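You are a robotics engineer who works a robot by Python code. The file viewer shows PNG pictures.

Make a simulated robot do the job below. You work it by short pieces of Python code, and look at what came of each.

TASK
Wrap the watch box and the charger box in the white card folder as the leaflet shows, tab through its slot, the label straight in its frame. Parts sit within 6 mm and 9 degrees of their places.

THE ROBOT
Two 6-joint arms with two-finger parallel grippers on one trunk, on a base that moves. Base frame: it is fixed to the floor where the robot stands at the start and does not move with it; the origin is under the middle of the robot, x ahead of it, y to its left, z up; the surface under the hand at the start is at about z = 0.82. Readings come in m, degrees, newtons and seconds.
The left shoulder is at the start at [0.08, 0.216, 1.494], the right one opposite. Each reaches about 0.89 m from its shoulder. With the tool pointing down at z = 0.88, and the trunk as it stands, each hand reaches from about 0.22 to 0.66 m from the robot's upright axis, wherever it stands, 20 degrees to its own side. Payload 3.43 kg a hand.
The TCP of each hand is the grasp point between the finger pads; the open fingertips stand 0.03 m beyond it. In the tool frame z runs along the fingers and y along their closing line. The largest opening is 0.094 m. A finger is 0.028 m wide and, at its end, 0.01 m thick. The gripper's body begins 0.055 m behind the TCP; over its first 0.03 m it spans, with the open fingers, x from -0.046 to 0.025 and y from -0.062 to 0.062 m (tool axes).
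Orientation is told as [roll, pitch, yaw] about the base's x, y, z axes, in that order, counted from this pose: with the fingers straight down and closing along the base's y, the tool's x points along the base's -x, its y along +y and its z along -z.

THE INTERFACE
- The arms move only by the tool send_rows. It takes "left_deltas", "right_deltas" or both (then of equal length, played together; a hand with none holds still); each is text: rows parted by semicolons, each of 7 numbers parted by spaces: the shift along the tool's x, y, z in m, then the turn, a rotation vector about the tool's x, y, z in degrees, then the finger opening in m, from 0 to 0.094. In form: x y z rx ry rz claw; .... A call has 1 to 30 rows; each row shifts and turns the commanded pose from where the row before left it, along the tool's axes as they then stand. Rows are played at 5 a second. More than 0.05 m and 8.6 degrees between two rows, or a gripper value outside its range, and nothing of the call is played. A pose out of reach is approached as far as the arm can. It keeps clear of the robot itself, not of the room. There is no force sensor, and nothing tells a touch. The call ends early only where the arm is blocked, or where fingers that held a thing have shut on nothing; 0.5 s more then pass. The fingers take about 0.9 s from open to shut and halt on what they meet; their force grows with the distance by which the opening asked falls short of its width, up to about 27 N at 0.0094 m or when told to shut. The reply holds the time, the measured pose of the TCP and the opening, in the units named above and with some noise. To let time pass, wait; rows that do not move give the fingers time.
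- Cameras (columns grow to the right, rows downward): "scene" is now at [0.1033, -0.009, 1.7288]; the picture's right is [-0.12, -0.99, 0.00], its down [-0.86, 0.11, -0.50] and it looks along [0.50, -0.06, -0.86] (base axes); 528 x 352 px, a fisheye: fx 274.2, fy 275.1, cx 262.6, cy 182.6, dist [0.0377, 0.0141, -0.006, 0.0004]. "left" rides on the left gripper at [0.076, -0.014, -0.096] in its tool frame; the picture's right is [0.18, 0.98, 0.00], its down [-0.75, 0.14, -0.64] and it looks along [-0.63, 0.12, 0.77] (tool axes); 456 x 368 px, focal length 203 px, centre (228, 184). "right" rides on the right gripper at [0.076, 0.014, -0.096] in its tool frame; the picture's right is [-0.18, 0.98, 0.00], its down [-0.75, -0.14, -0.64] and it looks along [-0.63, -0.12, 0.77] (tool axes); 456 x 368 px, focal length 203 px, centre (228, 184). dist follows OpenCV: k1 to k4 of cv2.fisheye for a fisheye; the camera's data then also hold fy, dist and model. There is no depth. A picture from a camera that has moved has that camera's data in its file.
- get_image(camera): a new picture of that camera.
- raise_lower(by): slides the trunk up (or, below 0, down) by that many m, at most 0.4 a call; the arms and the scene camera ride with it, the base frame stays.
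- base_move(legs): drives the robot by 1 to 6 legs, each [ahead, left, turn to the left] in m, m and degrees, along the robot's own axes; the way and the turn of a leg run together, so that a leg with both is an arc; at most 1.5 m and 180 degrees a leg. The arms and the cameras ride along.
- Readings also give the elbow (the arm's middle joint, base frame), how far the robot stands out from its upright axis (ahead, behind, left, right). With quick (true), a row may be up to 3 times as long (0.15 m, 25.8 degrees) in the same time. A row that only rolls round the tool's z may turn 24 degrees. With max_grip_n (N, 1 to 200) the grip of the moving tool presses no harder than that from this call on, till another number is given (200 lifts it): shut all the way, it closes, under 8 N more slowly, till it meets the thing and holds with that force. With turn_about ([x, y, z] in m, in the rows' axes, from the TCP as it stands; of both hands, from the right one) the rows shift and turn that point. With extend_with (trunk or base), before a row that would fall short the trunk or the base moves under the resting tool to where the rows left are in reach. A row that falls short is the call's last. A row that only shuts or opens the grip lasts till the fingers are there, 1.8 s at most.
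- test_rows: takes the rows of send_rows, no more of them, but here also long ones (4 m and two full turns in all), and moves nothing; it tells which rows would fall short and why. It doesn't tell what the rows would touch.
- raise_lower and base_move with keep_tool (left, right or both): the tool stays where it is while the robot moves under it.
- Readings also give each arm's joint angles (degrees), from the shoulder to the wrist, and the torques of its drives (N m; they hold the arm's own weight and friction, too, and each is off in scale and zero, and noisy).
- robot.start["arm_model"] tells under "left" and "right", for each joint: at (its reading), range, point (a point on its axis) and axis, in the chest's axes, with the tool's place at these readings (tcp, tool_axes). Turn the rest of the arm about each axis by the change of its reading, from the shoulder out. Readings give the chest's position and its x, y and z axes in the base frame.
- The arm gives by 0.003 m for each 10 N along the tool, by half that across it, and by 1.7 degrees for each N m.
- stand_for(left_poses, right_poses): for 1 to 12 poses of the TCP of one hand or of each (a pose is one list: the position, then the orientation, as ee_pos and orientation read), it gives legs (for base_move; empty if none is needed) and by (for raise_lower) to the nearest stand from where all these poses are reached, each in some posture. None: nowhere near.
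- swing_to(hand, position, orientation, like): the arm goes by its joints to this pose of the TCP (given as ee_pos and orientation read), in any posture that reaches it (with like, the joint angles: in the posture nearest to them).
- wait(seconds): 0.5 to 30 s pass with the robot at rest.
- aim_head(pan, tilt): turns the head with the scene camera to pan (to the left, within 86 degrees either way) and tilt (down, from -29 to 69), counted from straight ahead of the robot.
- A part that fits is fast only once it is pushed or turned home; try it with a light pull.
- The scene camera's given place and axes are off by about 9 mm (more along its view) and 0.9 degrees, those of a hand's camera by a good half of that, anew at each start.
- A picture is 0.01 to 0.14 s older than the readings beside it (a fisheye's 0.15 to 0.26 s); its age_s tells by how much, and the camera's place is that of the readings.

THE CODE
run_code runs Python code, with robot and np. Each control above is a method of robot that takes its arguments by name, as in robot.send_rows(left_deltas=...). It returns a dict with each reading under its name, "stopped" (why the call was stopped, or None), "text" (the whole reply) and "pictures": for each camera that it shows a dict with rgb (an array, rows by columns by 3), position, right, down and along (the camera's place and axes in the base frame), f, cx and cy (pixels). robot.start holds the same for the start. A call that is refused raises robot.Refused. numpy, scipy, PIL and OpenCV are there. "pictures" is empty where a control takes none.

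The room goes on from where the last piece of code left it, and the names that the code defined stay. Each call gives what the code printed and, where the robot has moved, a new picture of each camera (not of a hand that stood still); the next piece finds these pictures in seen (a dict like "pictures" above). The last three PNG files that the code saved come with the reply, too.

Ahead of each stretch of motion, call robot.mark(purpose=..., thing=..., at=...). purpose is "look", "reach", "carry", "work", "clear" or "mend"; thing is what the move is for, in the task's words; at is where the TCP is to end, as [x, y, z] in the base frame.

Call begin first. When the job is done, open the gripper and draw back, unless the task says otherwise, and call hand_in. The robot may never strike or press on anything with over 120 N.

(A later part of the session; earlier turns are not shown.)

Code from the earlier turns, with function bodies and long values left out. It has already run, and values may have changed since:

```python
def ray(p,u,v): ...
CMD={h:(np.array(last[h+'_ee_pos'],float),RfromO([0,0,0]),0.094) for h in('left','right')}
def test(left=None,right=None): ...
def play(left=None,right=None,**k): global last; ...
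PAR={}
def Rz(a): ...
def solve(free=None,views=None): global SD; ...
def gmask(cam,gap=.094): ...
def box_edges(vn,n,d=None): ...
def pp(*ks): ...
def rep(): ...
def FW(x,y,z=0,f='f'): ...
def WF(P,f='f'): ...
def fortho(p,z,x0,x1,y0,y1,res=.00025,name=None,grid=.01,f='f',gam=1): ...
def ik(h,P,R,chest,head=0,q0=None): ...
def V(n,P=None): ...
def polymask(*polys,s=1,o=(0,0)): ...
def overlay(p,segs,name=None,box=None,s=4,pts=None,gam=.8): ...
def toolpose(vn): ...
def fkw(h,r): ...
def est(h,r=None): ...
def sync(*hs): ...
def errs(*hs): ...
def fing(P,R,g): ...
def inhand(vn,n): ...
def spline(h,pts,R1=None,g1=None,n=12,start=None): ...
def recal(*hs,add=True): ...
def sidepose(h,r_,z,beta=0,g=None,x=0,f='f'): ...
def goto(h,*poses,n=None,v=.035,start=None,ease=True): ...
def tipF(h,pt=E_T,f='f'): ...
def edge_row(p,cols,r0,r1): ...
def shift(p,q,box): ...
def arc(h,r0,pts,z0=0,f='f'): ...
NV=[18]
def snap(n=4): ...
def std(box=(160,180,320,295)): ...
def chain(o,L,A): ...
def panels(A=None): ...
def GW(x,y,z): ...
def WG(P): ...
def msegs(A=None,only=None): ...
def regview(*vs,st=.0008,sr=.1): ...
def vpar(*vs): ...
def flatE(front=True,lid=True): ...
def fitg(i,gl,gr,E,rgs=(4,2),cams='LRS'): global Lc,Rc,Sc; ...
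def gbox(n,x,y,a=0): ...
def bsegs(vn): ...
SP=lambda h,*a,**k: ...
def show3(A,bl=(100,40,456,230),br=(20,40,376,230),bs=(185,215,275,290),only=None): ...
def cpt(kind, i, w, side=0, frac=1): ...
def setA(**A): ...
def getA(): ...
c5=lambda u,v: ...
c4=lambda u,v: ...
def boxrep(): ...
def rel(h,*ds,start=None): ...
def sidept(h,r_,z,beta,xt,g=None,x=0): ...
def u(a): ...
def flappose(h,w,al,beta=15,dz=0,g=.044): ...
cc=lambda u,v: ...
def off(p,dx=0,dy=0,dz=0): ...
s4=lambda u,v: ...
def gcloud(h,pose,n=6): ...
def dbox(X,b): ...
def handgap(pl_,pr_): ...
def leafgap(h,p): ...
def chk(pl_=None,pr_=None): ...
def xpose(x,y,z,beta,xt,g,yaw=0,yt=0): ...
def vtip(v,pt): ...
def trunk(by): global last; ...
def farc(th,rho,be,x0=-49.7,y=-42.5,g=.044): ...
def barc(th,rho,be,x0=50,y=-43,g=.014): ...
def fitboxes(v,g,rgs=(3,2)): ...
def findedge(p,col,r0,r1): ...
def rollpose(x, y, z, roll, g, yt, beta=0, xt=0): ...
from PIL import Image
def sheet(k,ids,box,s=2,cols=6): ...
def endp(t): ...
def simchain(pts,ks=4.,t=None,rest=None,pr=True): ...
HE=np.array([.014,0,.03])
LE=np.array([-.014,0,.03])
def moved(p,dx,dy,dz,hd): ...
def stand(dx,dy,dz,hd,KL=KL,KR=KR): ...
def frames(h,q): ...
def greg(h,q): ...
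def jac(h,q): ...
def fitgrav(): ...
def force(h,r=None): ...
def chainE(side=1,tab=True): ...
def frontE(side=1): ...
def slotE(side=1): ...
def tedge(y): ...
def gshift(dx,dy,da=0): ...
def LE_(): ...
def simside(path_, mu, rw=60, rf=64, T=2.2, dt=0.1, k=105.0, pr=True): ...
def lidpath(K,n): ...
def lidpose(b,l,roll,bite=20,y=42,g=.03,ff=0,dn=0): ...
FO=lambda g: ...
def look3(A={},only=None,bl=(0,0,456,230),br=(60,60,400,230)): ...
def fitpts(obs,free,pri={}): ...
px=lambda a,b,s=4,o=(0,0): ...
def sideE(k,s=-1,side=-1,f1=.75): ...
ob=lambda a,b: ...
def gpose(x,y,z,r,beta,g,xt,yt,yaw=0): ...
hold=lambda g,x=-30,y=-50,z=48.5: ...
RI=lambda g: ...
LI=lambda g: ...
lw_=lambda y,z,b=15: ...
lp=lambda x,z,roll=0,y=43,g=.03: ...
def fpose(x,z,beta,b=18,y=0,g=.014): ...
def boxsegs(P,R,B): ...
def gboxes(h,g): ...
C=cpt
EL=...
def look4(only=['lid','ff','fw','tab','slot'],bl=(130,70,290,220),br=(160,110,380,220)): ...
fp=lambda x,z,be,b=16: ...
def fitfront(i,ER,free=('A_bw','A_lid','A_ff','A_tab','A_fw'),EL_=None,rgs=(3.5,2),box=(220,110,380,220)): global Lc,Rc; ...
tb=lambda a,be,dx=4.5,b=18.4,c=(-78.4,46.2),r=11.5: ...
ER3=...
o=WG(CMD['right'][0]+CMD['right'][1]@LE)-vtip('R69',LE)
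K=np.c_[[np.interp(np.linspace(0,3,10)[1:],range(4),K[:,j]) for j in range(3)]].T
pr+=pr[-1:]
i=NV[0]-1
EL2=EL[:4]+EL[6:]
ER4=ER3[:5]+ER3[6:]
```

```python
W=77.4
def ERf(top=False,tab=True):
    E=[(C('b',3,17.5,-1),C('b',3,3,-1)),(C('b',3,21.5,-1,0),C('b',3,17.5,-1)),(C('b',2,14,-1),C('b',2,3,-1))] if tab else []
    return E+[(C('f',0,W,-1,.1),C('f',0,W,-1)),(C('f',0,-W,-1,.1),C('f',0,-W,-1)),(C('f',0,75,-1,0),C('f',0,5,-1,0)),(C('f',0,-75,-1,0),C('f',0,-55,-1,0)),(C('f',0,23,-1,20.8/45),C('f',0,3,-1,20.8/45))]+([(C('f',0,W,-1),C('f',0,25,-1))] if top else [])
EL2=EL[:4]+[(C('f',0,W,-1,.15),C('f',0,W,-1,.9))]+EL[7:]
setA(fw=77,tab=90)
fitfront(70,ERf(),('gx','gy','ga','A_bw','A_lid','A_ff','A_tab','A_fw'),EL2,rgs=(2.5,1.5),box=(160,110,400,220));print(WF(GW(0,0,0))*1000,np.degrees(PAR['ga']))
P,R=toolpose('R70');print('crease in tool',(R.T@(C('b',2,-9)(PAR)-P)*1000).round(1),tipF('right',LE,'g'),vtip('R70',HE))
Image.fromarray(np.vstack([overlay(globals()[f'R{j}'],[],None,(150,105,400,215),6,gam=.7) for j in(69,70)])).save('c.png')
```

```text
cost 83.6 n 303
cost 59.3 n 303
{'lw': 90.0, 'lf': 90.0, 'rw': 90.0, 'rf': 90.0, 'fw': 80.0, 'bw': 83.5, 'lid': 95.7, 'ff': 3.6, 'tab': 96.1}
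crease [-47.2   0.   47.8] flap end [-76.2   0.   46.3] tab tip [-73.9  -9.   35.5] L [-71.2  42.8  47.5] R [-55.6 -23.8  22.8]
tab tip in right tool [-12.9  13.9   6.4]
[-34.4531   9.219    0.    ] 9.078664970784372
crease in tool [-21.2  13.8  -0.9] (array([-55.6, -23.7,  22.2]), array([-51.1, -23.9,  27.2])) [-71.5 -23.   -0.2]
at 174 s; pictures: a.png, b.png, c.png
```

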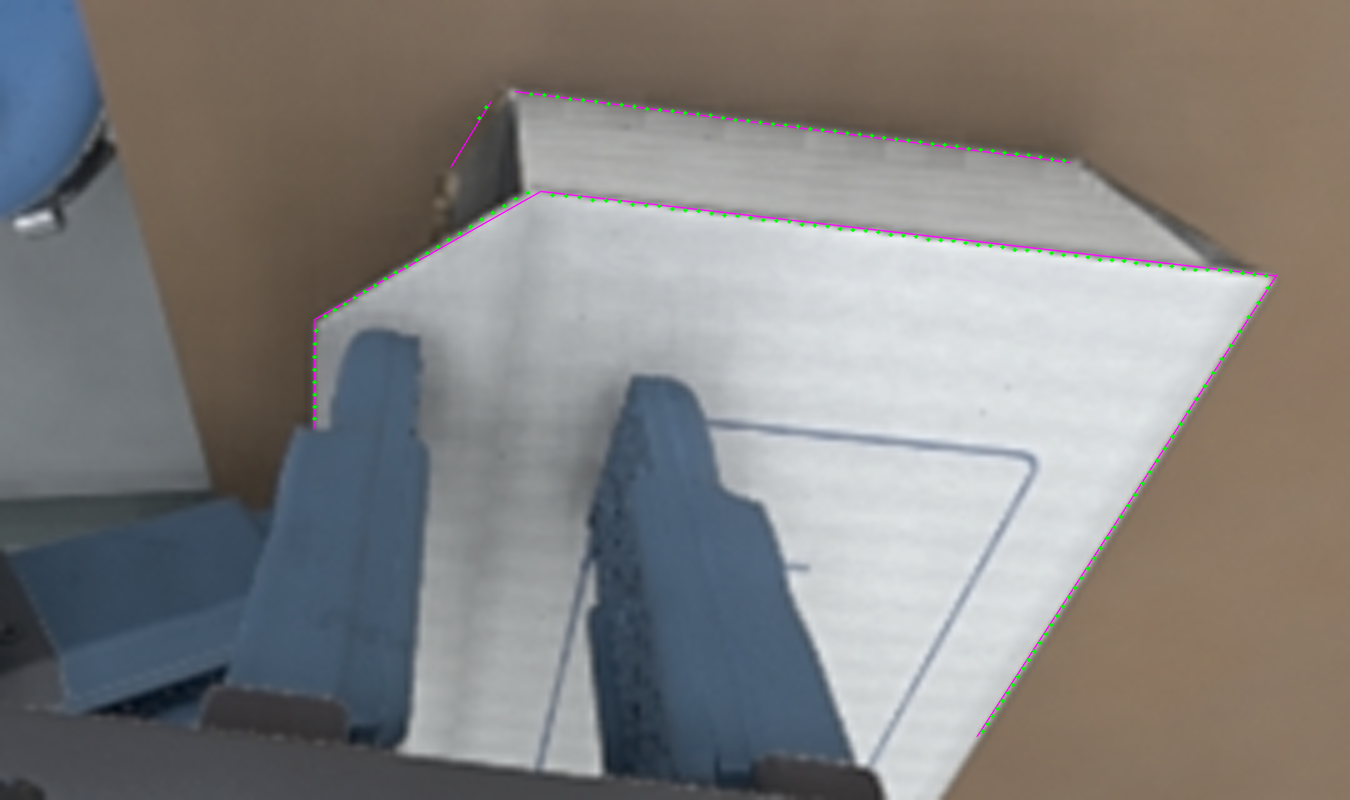

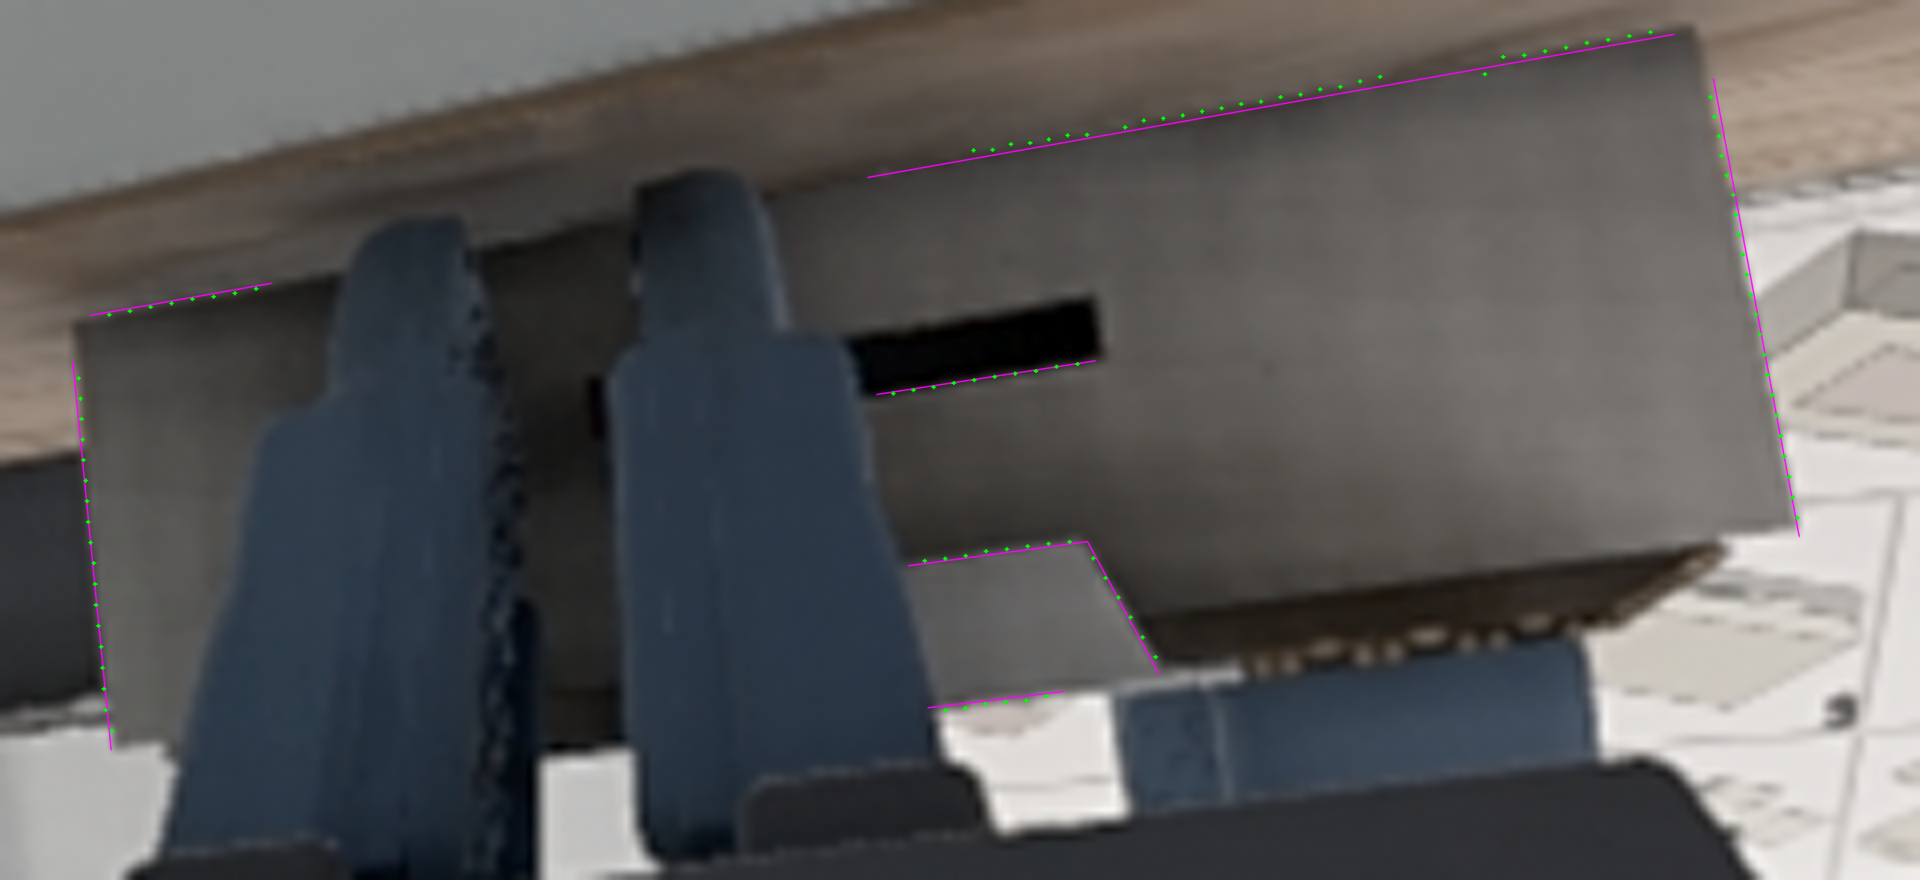

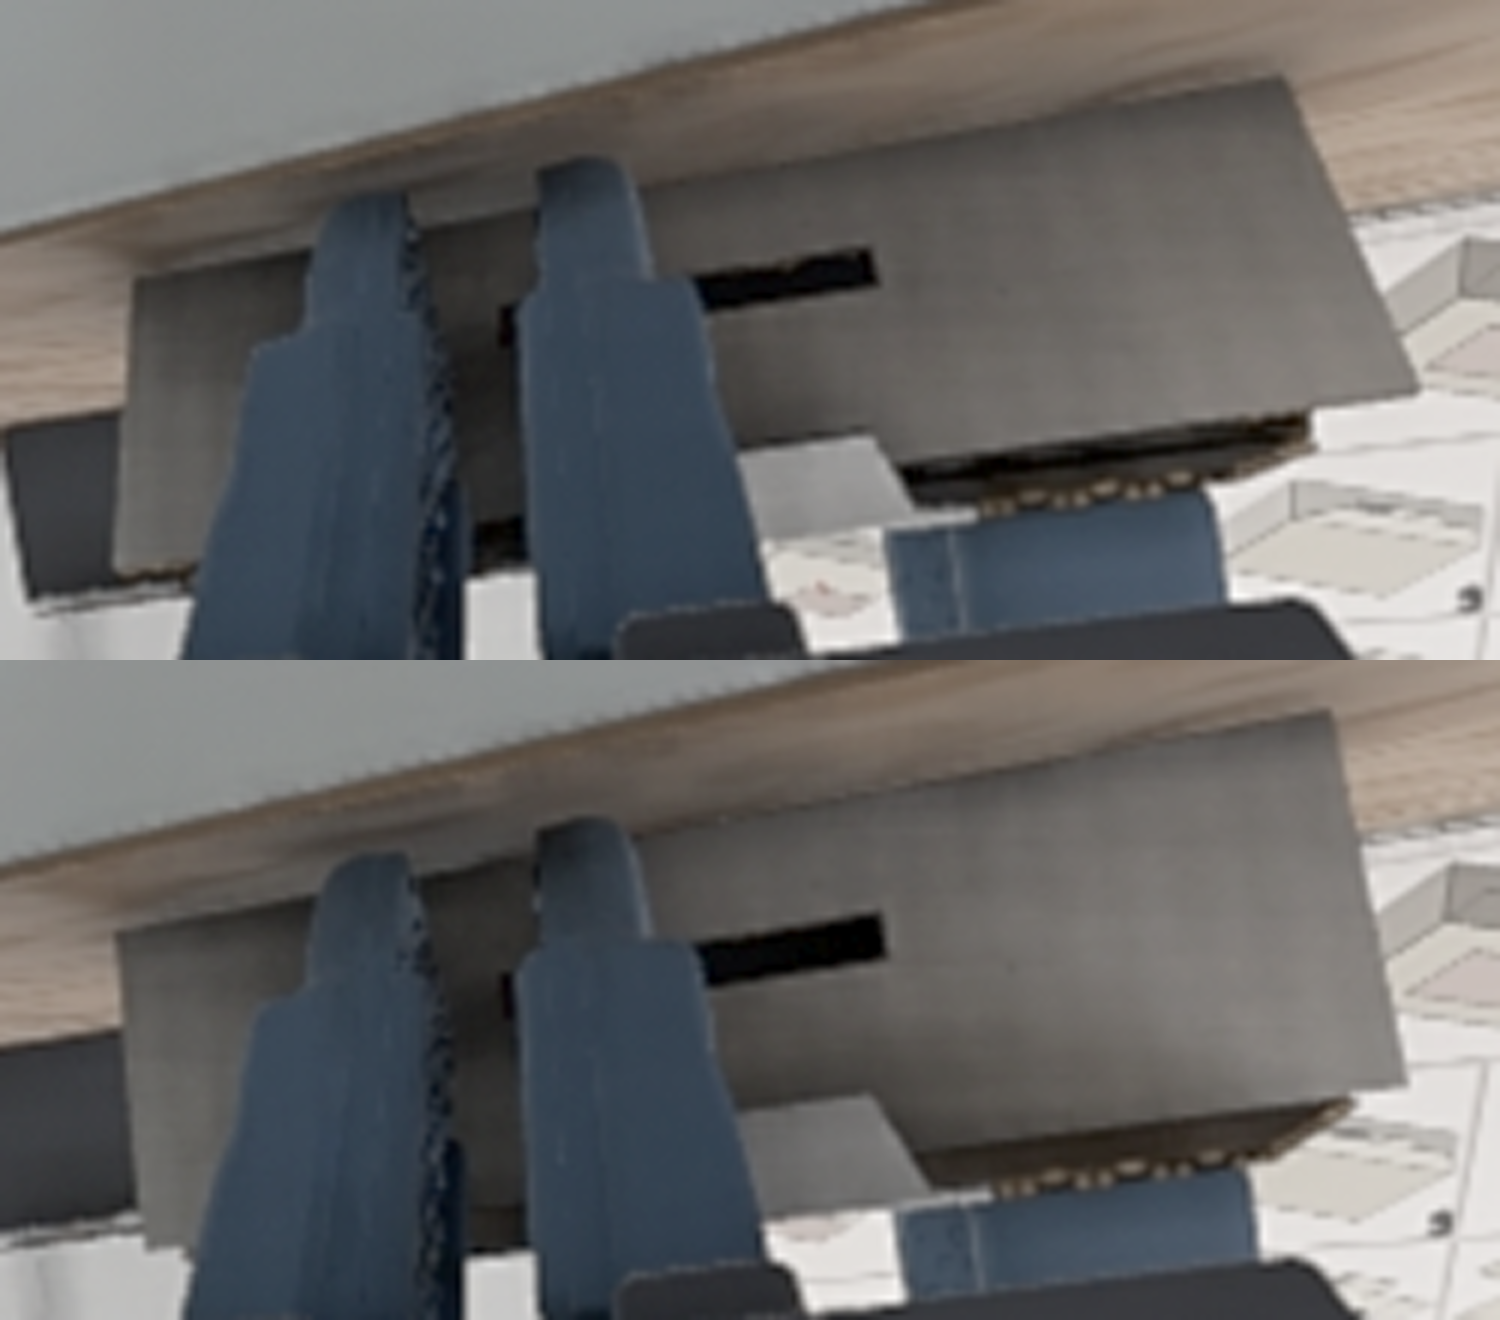

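```python
pr=[xpose(-51.1+2*s,-23.9+12*s,27.2+6.3*s,56,-14,.014,-2.7) for s in np.linspace(0,1,8)[1:]];pr+=pr[-1:]
chk(None,pr[-1:]);test(None,pr);assert min(handgap(CMD['left'],p) for p in pr)>=4
play(None,pr);print(force('left'),force('right'));Lc,Rc,Sc=snap();i=NV[0]-1
setA(tab=130,fw=86)
print(vtip(f'L{i}',FO(.03)),vtip(f'R{i}',LE),tipF('right',LE,'g'))
look4(bl=(130,70,400,220),br=(130,100,400,220))
```

```text
hand gap [10]
leaflet [289]
lowest [[37], [2]]
every row is in reach
right [0.379  0.0725 0.8546] [ -0.1 -55.6   6.2] gap 0.0127 | err mm [-3.5 -4.8 -4.5] deg [-0.1   0.39 -0.26]
   q [-45.8 -13.6   0.   91.5 -51.2 -42.2  67.5] tq [-0.83 15.98 -1.03 12.55 -1.42  2.93 -0.14]
t 175.8 stopped None chest [-0.047   0.0884  1.435 ]
[ -5.6  -2.6 -23.6] [7.2 9.3 3. ]
views 71
[-70.8  42.5  47.4] [-53.2 -15.   31.5] (array([-53.7, -16. ,  30.1]), array([-49.1, -11.9,  33.5]))
at 176 s; pictures: scene, right, b.png
```

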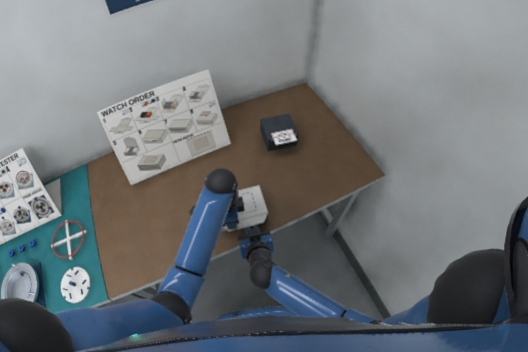

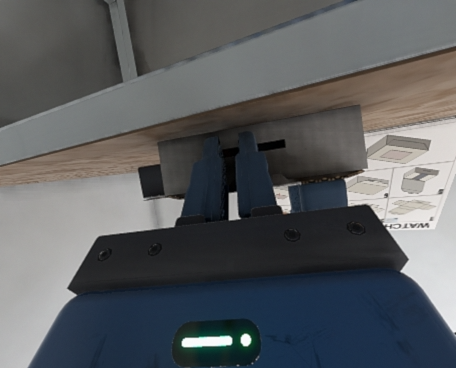

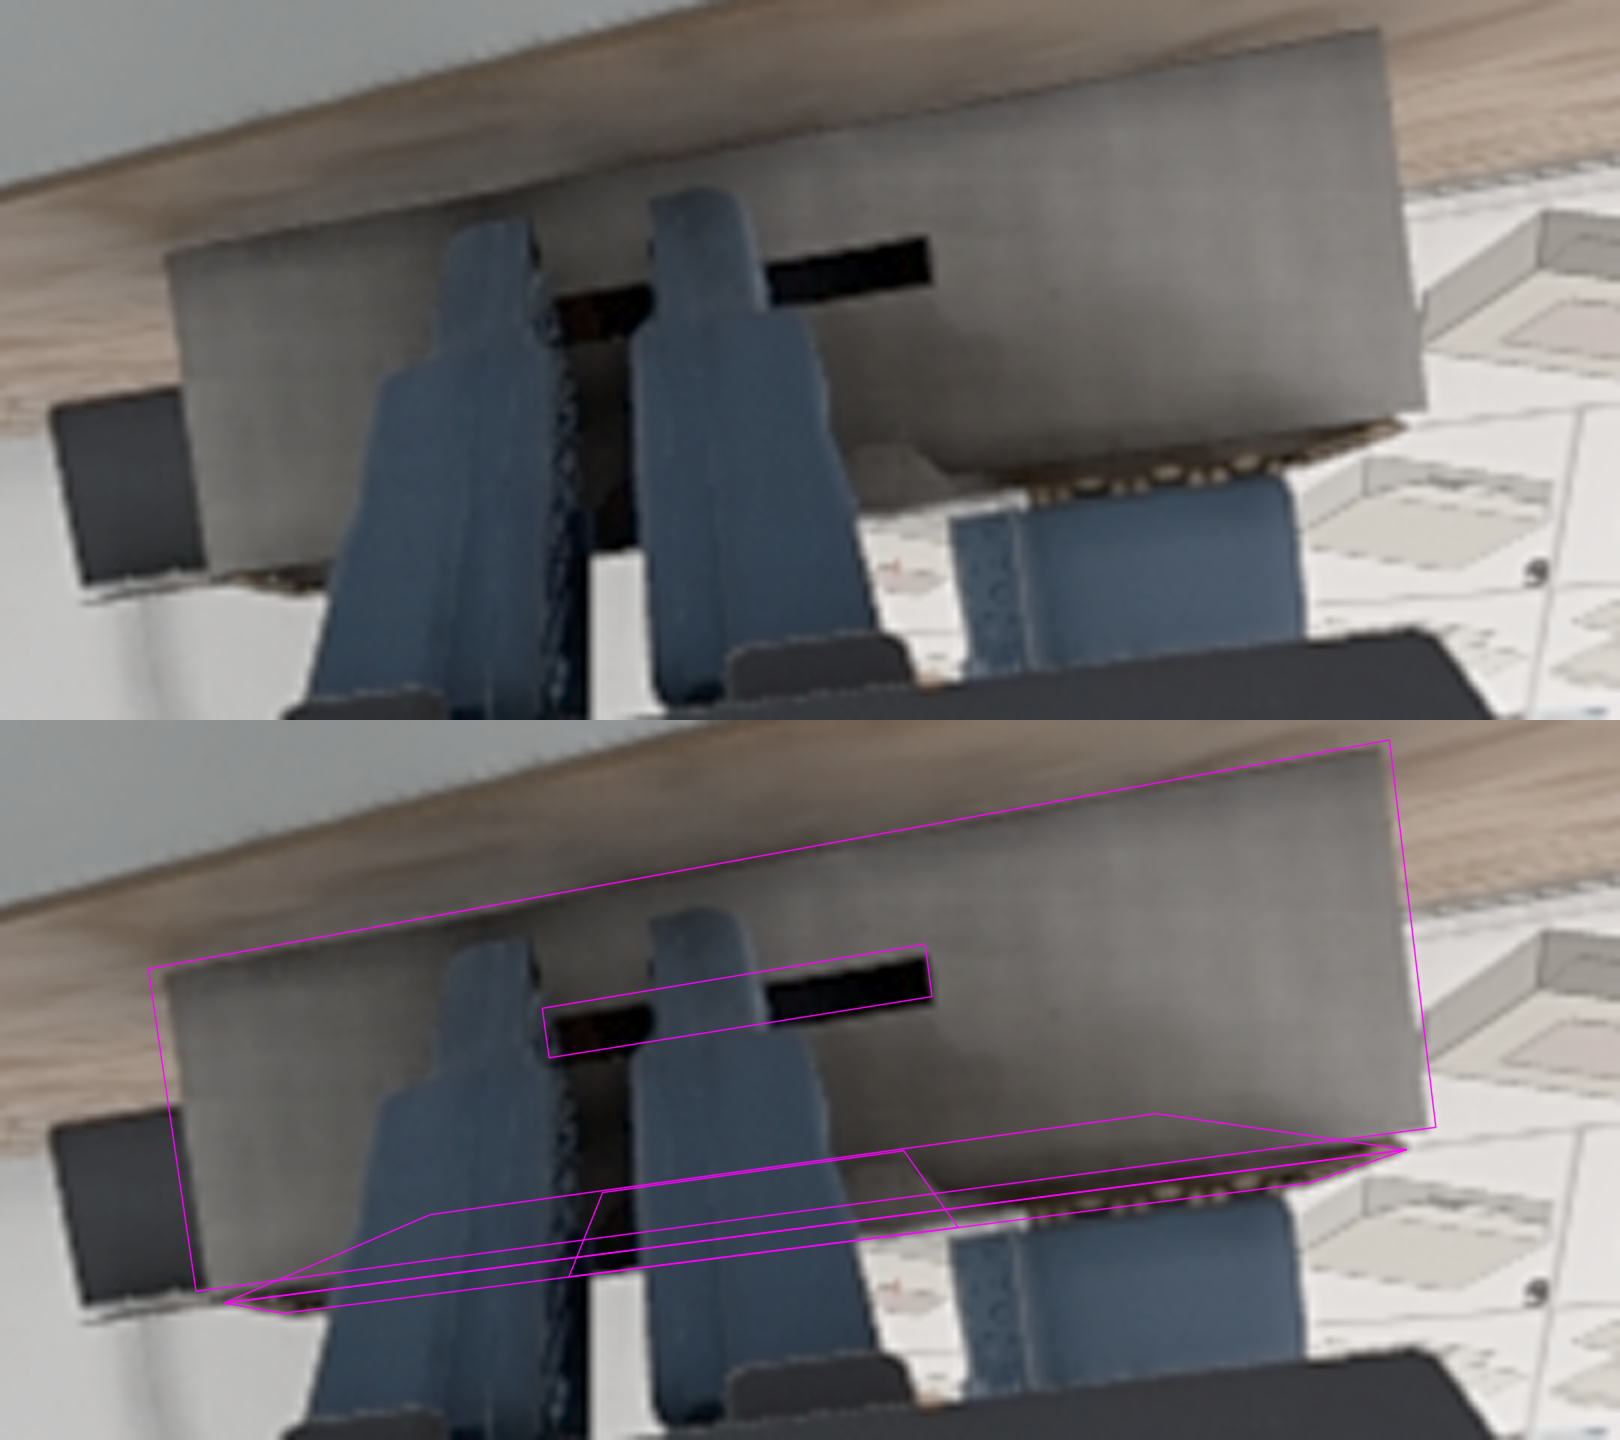

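```python
play(None,rel('right',(-.5,-4,-.5)));last=robot.wait(seconds=10);print(force('left'),force('right'))
Lc,Rc,Sc=snap();i=NV[0]-1;print(vtip(f'R{i}',LE));overlay(Rc,[],'c.png',(130,100,400,220),6,gam=.7)
pr=[xpose(x,y,z,56,-14,.014,yw) for x,y,z,yw in((-54,-21,28.5,-2.5),(-60,-33,27,-2),(-64.5,-52,26.5,-1),(-66,-72,26.5,0),(-66,-84,26.5,0),(-66,-84,26.5,0))]
test(None,pr)
robot.mark(purpose='reach',thing='card folder: right end of the front wall',at=pr[-1][0].tolist())
play([CMD['left']]*2+rel('left',(1.5,-.5,1),(1.5,-.5,2),(1,-.5,2)),pr);print(force('left'),force('right'));Lc,Rc,Sc=snap();i=NV[0]-1
setA(tab=92,fw=60)
print(vtip(f'L{i}',FO(.03)),tipF('left',FO(.03),'g'),vtip(f'R{i}',LE),tipF('right',LE,'g'))
look4(bl=(130,70,300,220),br=(200,90,456,220))
```

```text
right [0.3792 0.0721 0.8546] [  0.1 -55.7   6.1] gap 0.0133 | err mm [-3.5 -1.2 -4. ] deg [ 0.02  0.3  -0.2 ]
   q [-45.6 -13.8   0.   91.6 -51.3 -41.7  67.5] tq [ 1.   10.76 -0.85 11.64 -1.36  1.66 -0.03]
t 176.2 stopped None chest [-0.0469  0.0888  1.435 ]
[ -4.8  -1.7 -23.8] [1.3 4.5 4.6]
views 72
[-53.3 -16.   30.5]
every row is in reach
left [0.409  0.1338 0.899 ] [  0.5   0.  -84.9] gap 0.0298 | err mm [-0.1 -0.8  6.6] deg [ 0.04 -0.5   0.17]
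   q [ -24.6    8.8    0.    91.6   -0.2 -100.   -60.2] tq [ 0.05  7.53  0.43  3.23  0.17  0.81 -0.14]
right [0.3757 0.0019 0.8498] [  0.5 -56.    8.7] gap 0.014 | err mm [-1.7 -0.  -2.3] deg [0.28 0.04 0.04]
   q [-30.2 -21.    0.   95.9 -41.1 -26.6  50.2] tq [ 0.67  3.59 -0.7   7.75 -0.22  0.9  -0.08]
t 188.3 stopped None chest [-0.0469  0.0908  1.4345]
[  2.1  -2.6 -14. ] [-0.3  5.7 -2.4]
views 73
[-70.8  42.4  49. ] (array([-71.1,  42.6,  48.5]), array([-71.4,  43.8,  42. ])) [-67.5 -83.3  26.8] (array([-67.7, -83.4,  25.4]), array([-66. , -84. ,  26.5]))
at 188 s; pictures: scene, right, c.png, a.png, b.png
```

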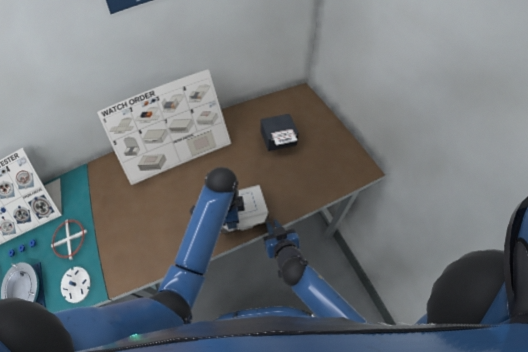

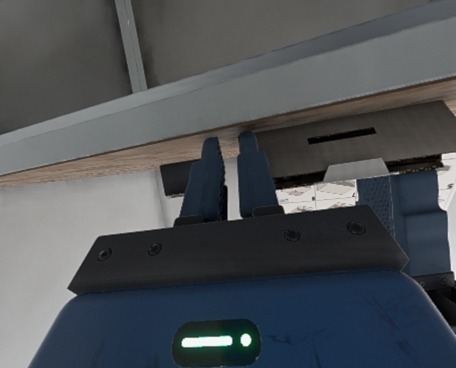

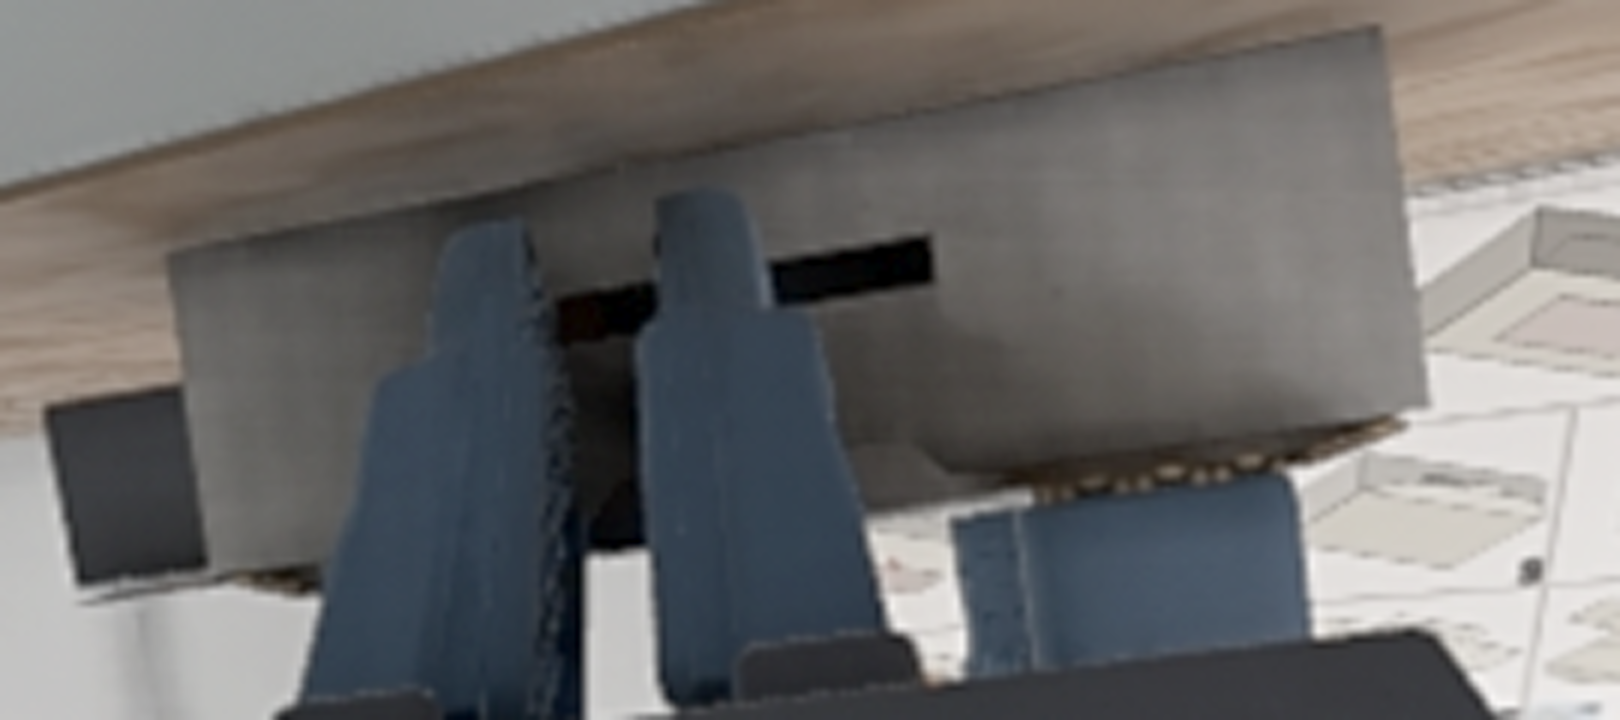

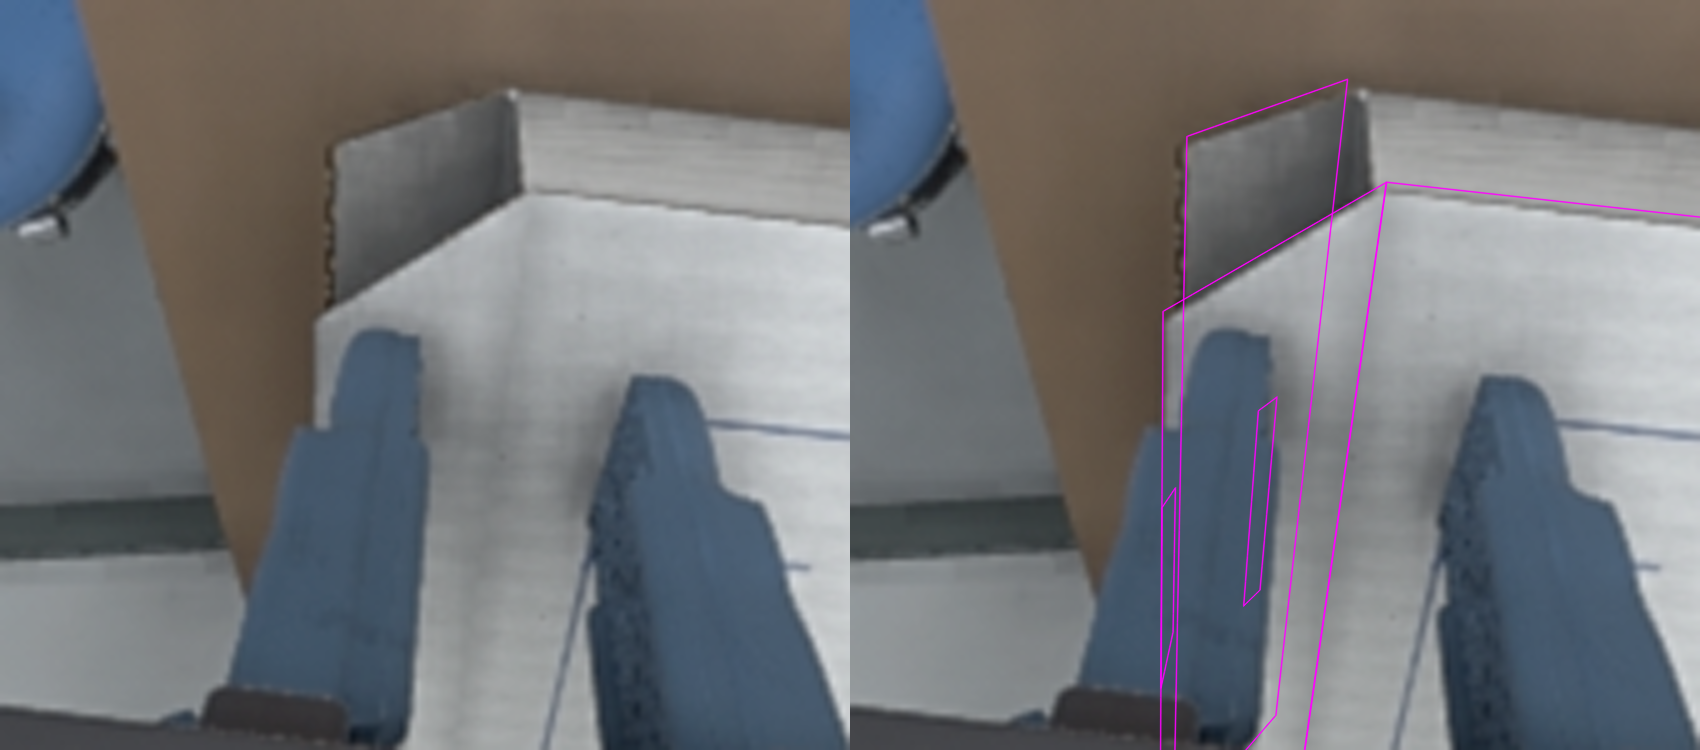

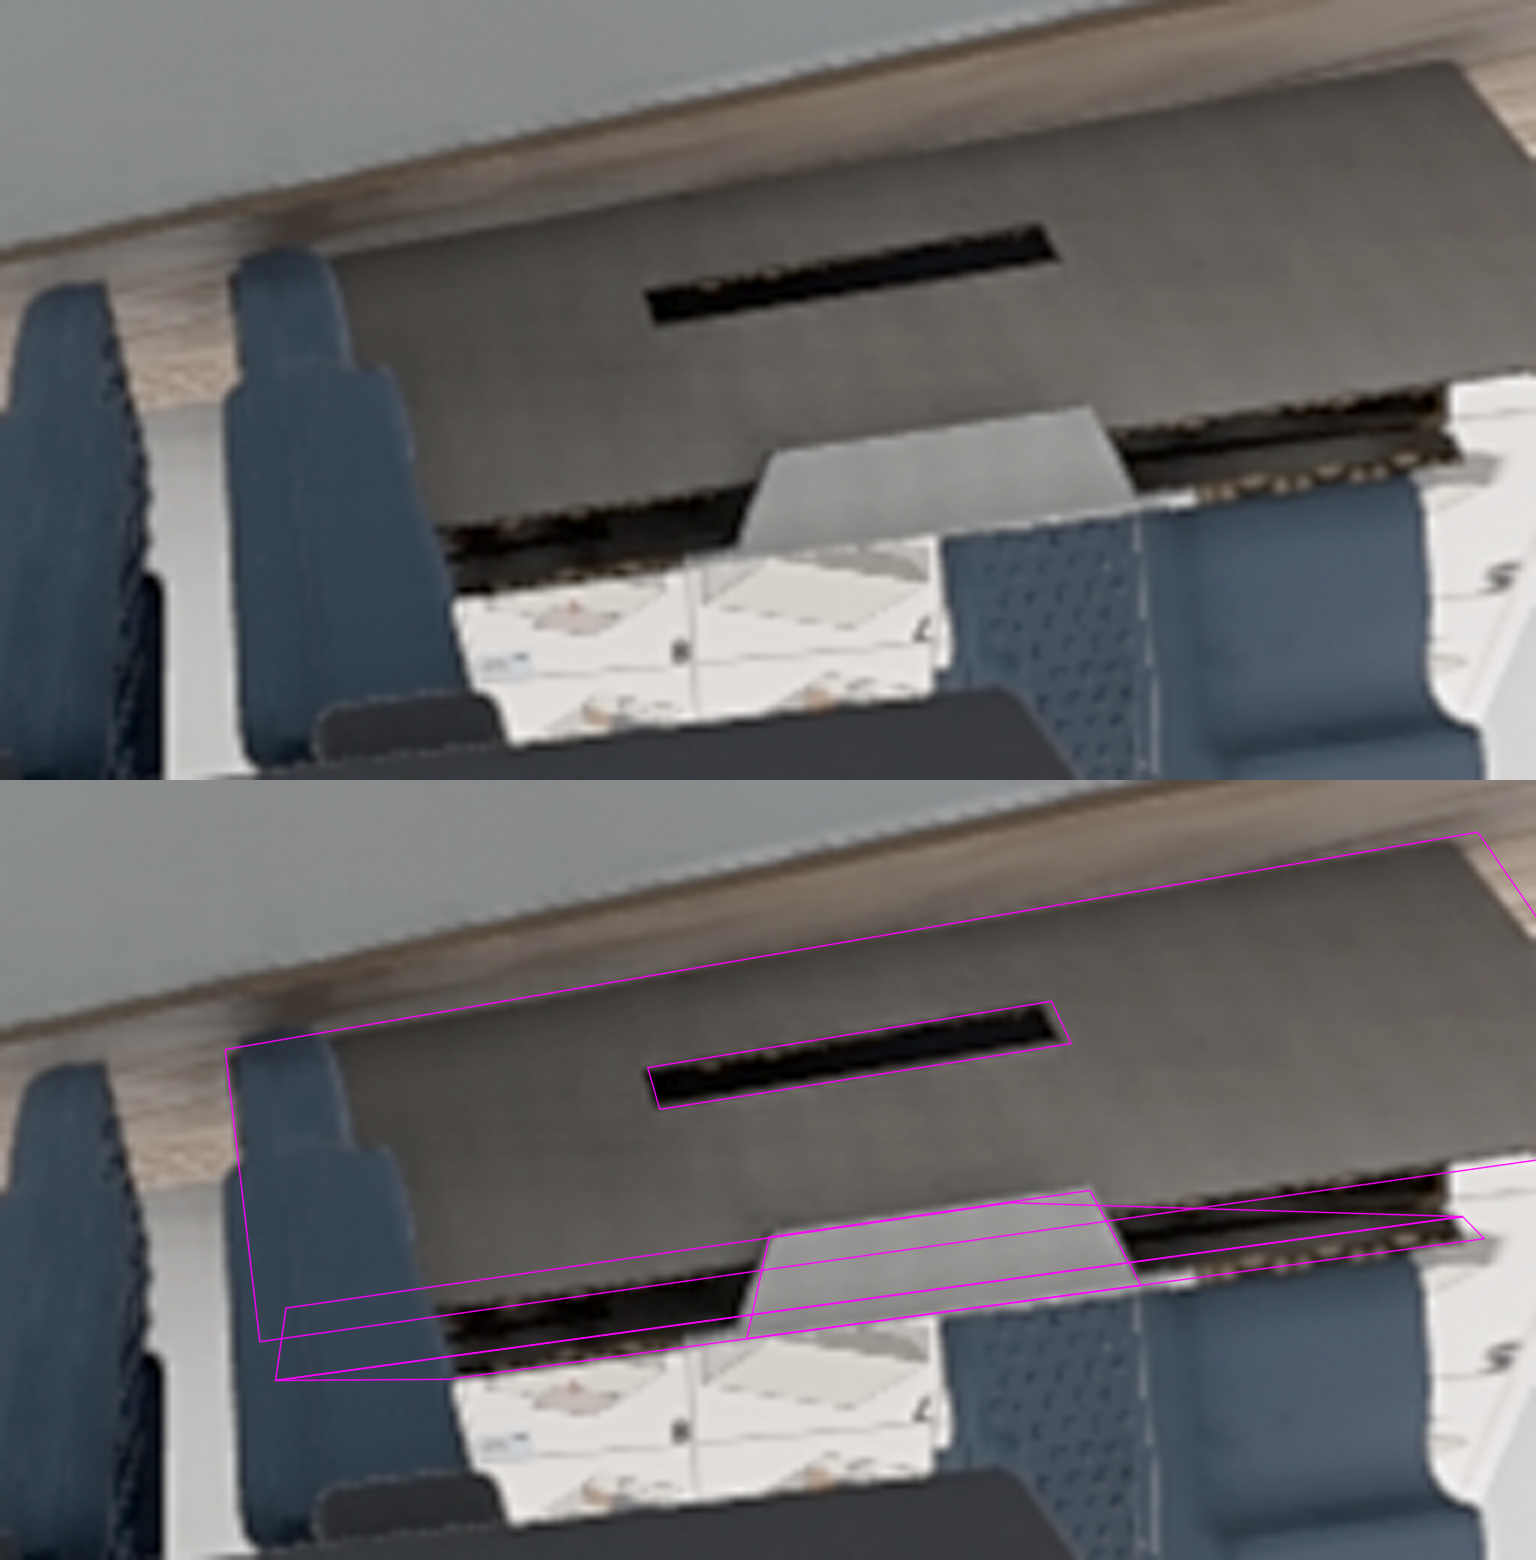

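```python
TABE=[(C('b',3,17.5,-1),C('b',3,-17.5,-1)),(C('b',3,21.5,-1,0),C('b',3,17.5,-1)),(C('b',3,-21.5,-1,0),C('b',3,-17.5,-1))]
SL=lambda f,w:C('f',0,w,-1,f/45)
ER5=TABE+[(C('f',0,W,-1,.05),C('f',0,W,-1,.3)),(C('f',0,75,-1,0),C('f',0,-60,-1,0)),(SL(20.8,23),SL(20.8,-23)),(SL(14.3,24),SL(20.8,24)),(SL(14.3,-24),SL(20.8,-24)),(C('f',0,70,-1),C('f',0,25,-1)),(C('f',0,-55,-1),C('f',0,-25,-1)),(C('b',2,-30,-1),C('b',2,-55,-1))]
setA(tab=80,fw=57)
fitfront(73,ER5,('gx','gy','ga','A_bw','A_lid','A_ff','A_tab','A_fw'),EL[:4]+[(C('f',0,W,1,.05),C('f',0,W,1))]+EL[7:],rgs=(3,1.5),box=(230,90,456,220));print(WF(GW(0,0,0))*1000,np.degrees(PAR['ga']),np.degrees(SD['A_tab']))
def onwall(v,uv):
    a,b,c=C('f',0,0,-1,0)(PAR),C('f',0,0,-1)(PAR),C('f',0,10,-1,0)(PAR);e1=(b-a)/np.linalg.norm(b-a);e2=(c-a)/.01;n=np.cross(e1,e2);d=ray(v,*uv);X=v['position']+d*((a-v['position'])@n)/(d@n);return np.round([(X-a)@e1*1000,(X-a)@e2*1000],1)
for p in((643,288),(655,326),(1040,224),(1060,261),(1300,405),(600,505),(1455,60),(900,155)): print(onwall(Rc,px(*p,6,(200,90))))
```

```text
cost 52.0 n 379
cost 51.3 n 384
{'lw': 90.0, 'lf': 90.0, 'rw': 90.0, 'rf': 90.0, 'fw': 56.5, 'bw': 84.6, 'lid': 93.6, 'ff': 10.3, 'tab': 77.7}
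crease [-48.1   0.   49.8] flap end [-76.7   0.   45.5] tab tip [-77.   -9.   34.4] L [-71.9  42.3  47.4] R [-66.4 -81.8  25.9]
tab tip in right tool [-14.8  73.   16.3]
[-34.3027   8.0577   0.    ] 8.62797954798984 3.479799851732902
[ 14.6 -23.9]
[ 20.8 -23.9]
[14.9 23.8]
[20.8 23.8]
[45.  39.4]
[ 44.8 -36.2]
[ 0.5 77.4]
[ 0.3 12.2]
at 188 s; pictures: a.png, b.png
```

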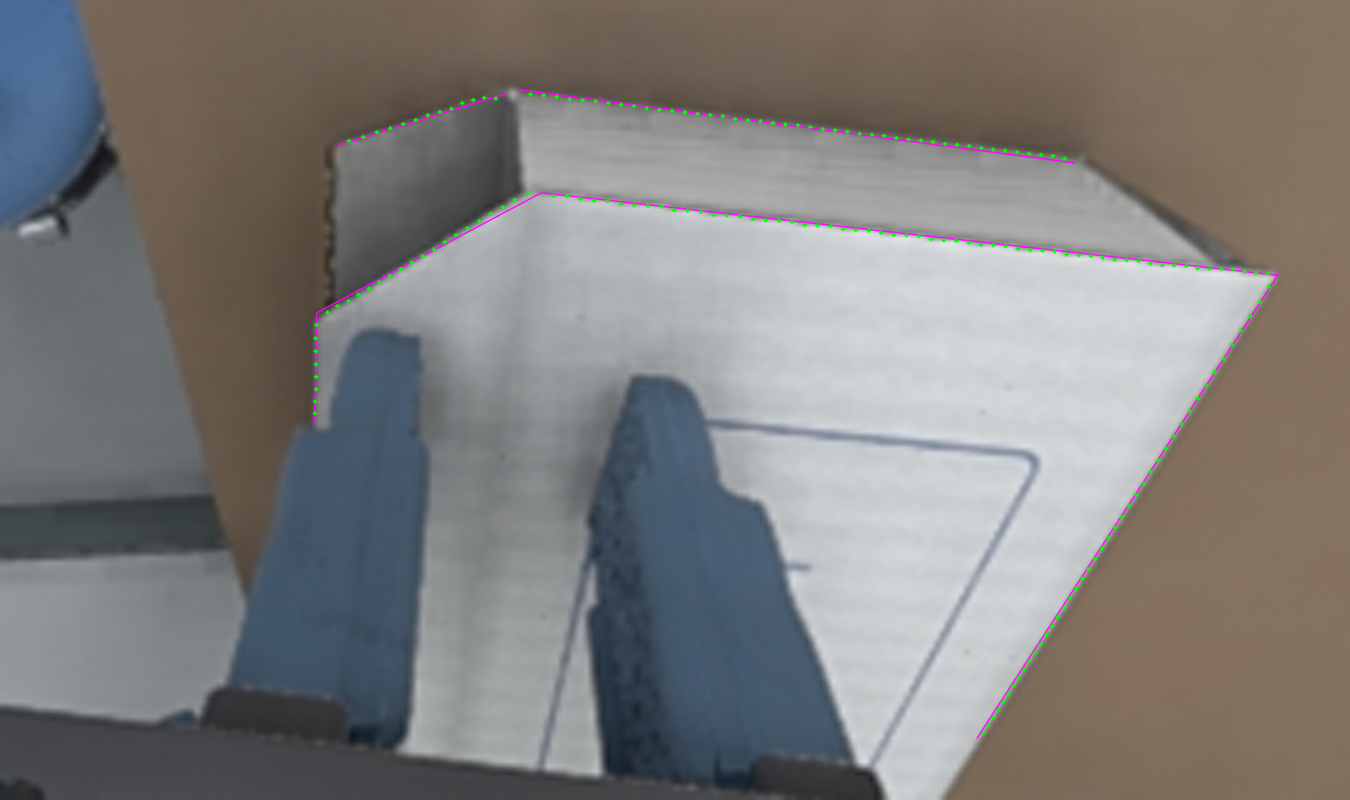

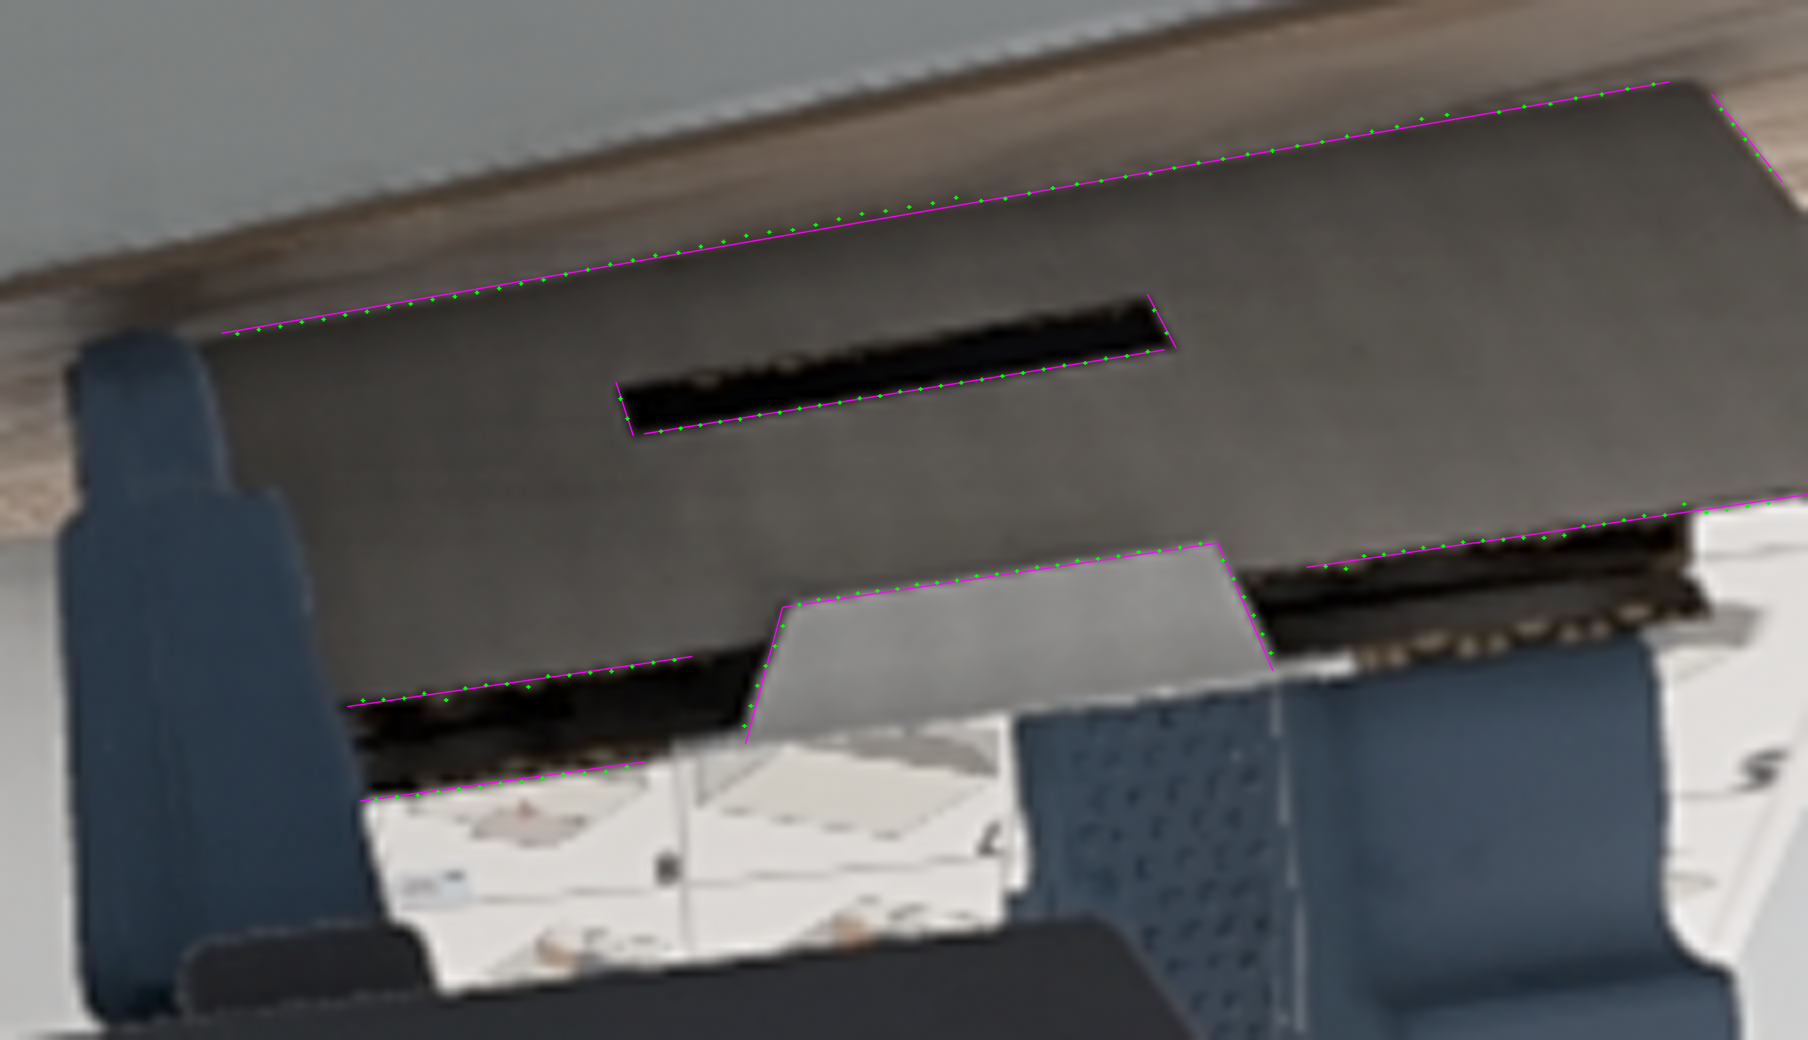

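```python
a=fortho(Lc,.0483,-.09,.07,-.01,.09,.00016,None,.01,'g',1.6)
Image.fromarray(np.array(a)).save('a.png')
g_=dict((k,PAR[k]) for k in('gx','gy','ga'))
c=FW(-.0379,.0055,0);PAR['gx'],PAR['gy'],PAR['ga']=c[0],c[1],np.radians(4.82)
b=fortho(V('R64'),.0495,-.10,.07,-.09,.09,.00016,'b.png',.01,'g',1.6)
PAR.update(g_)
```

```text
at 188 s; pictures: a.png, b.png
```

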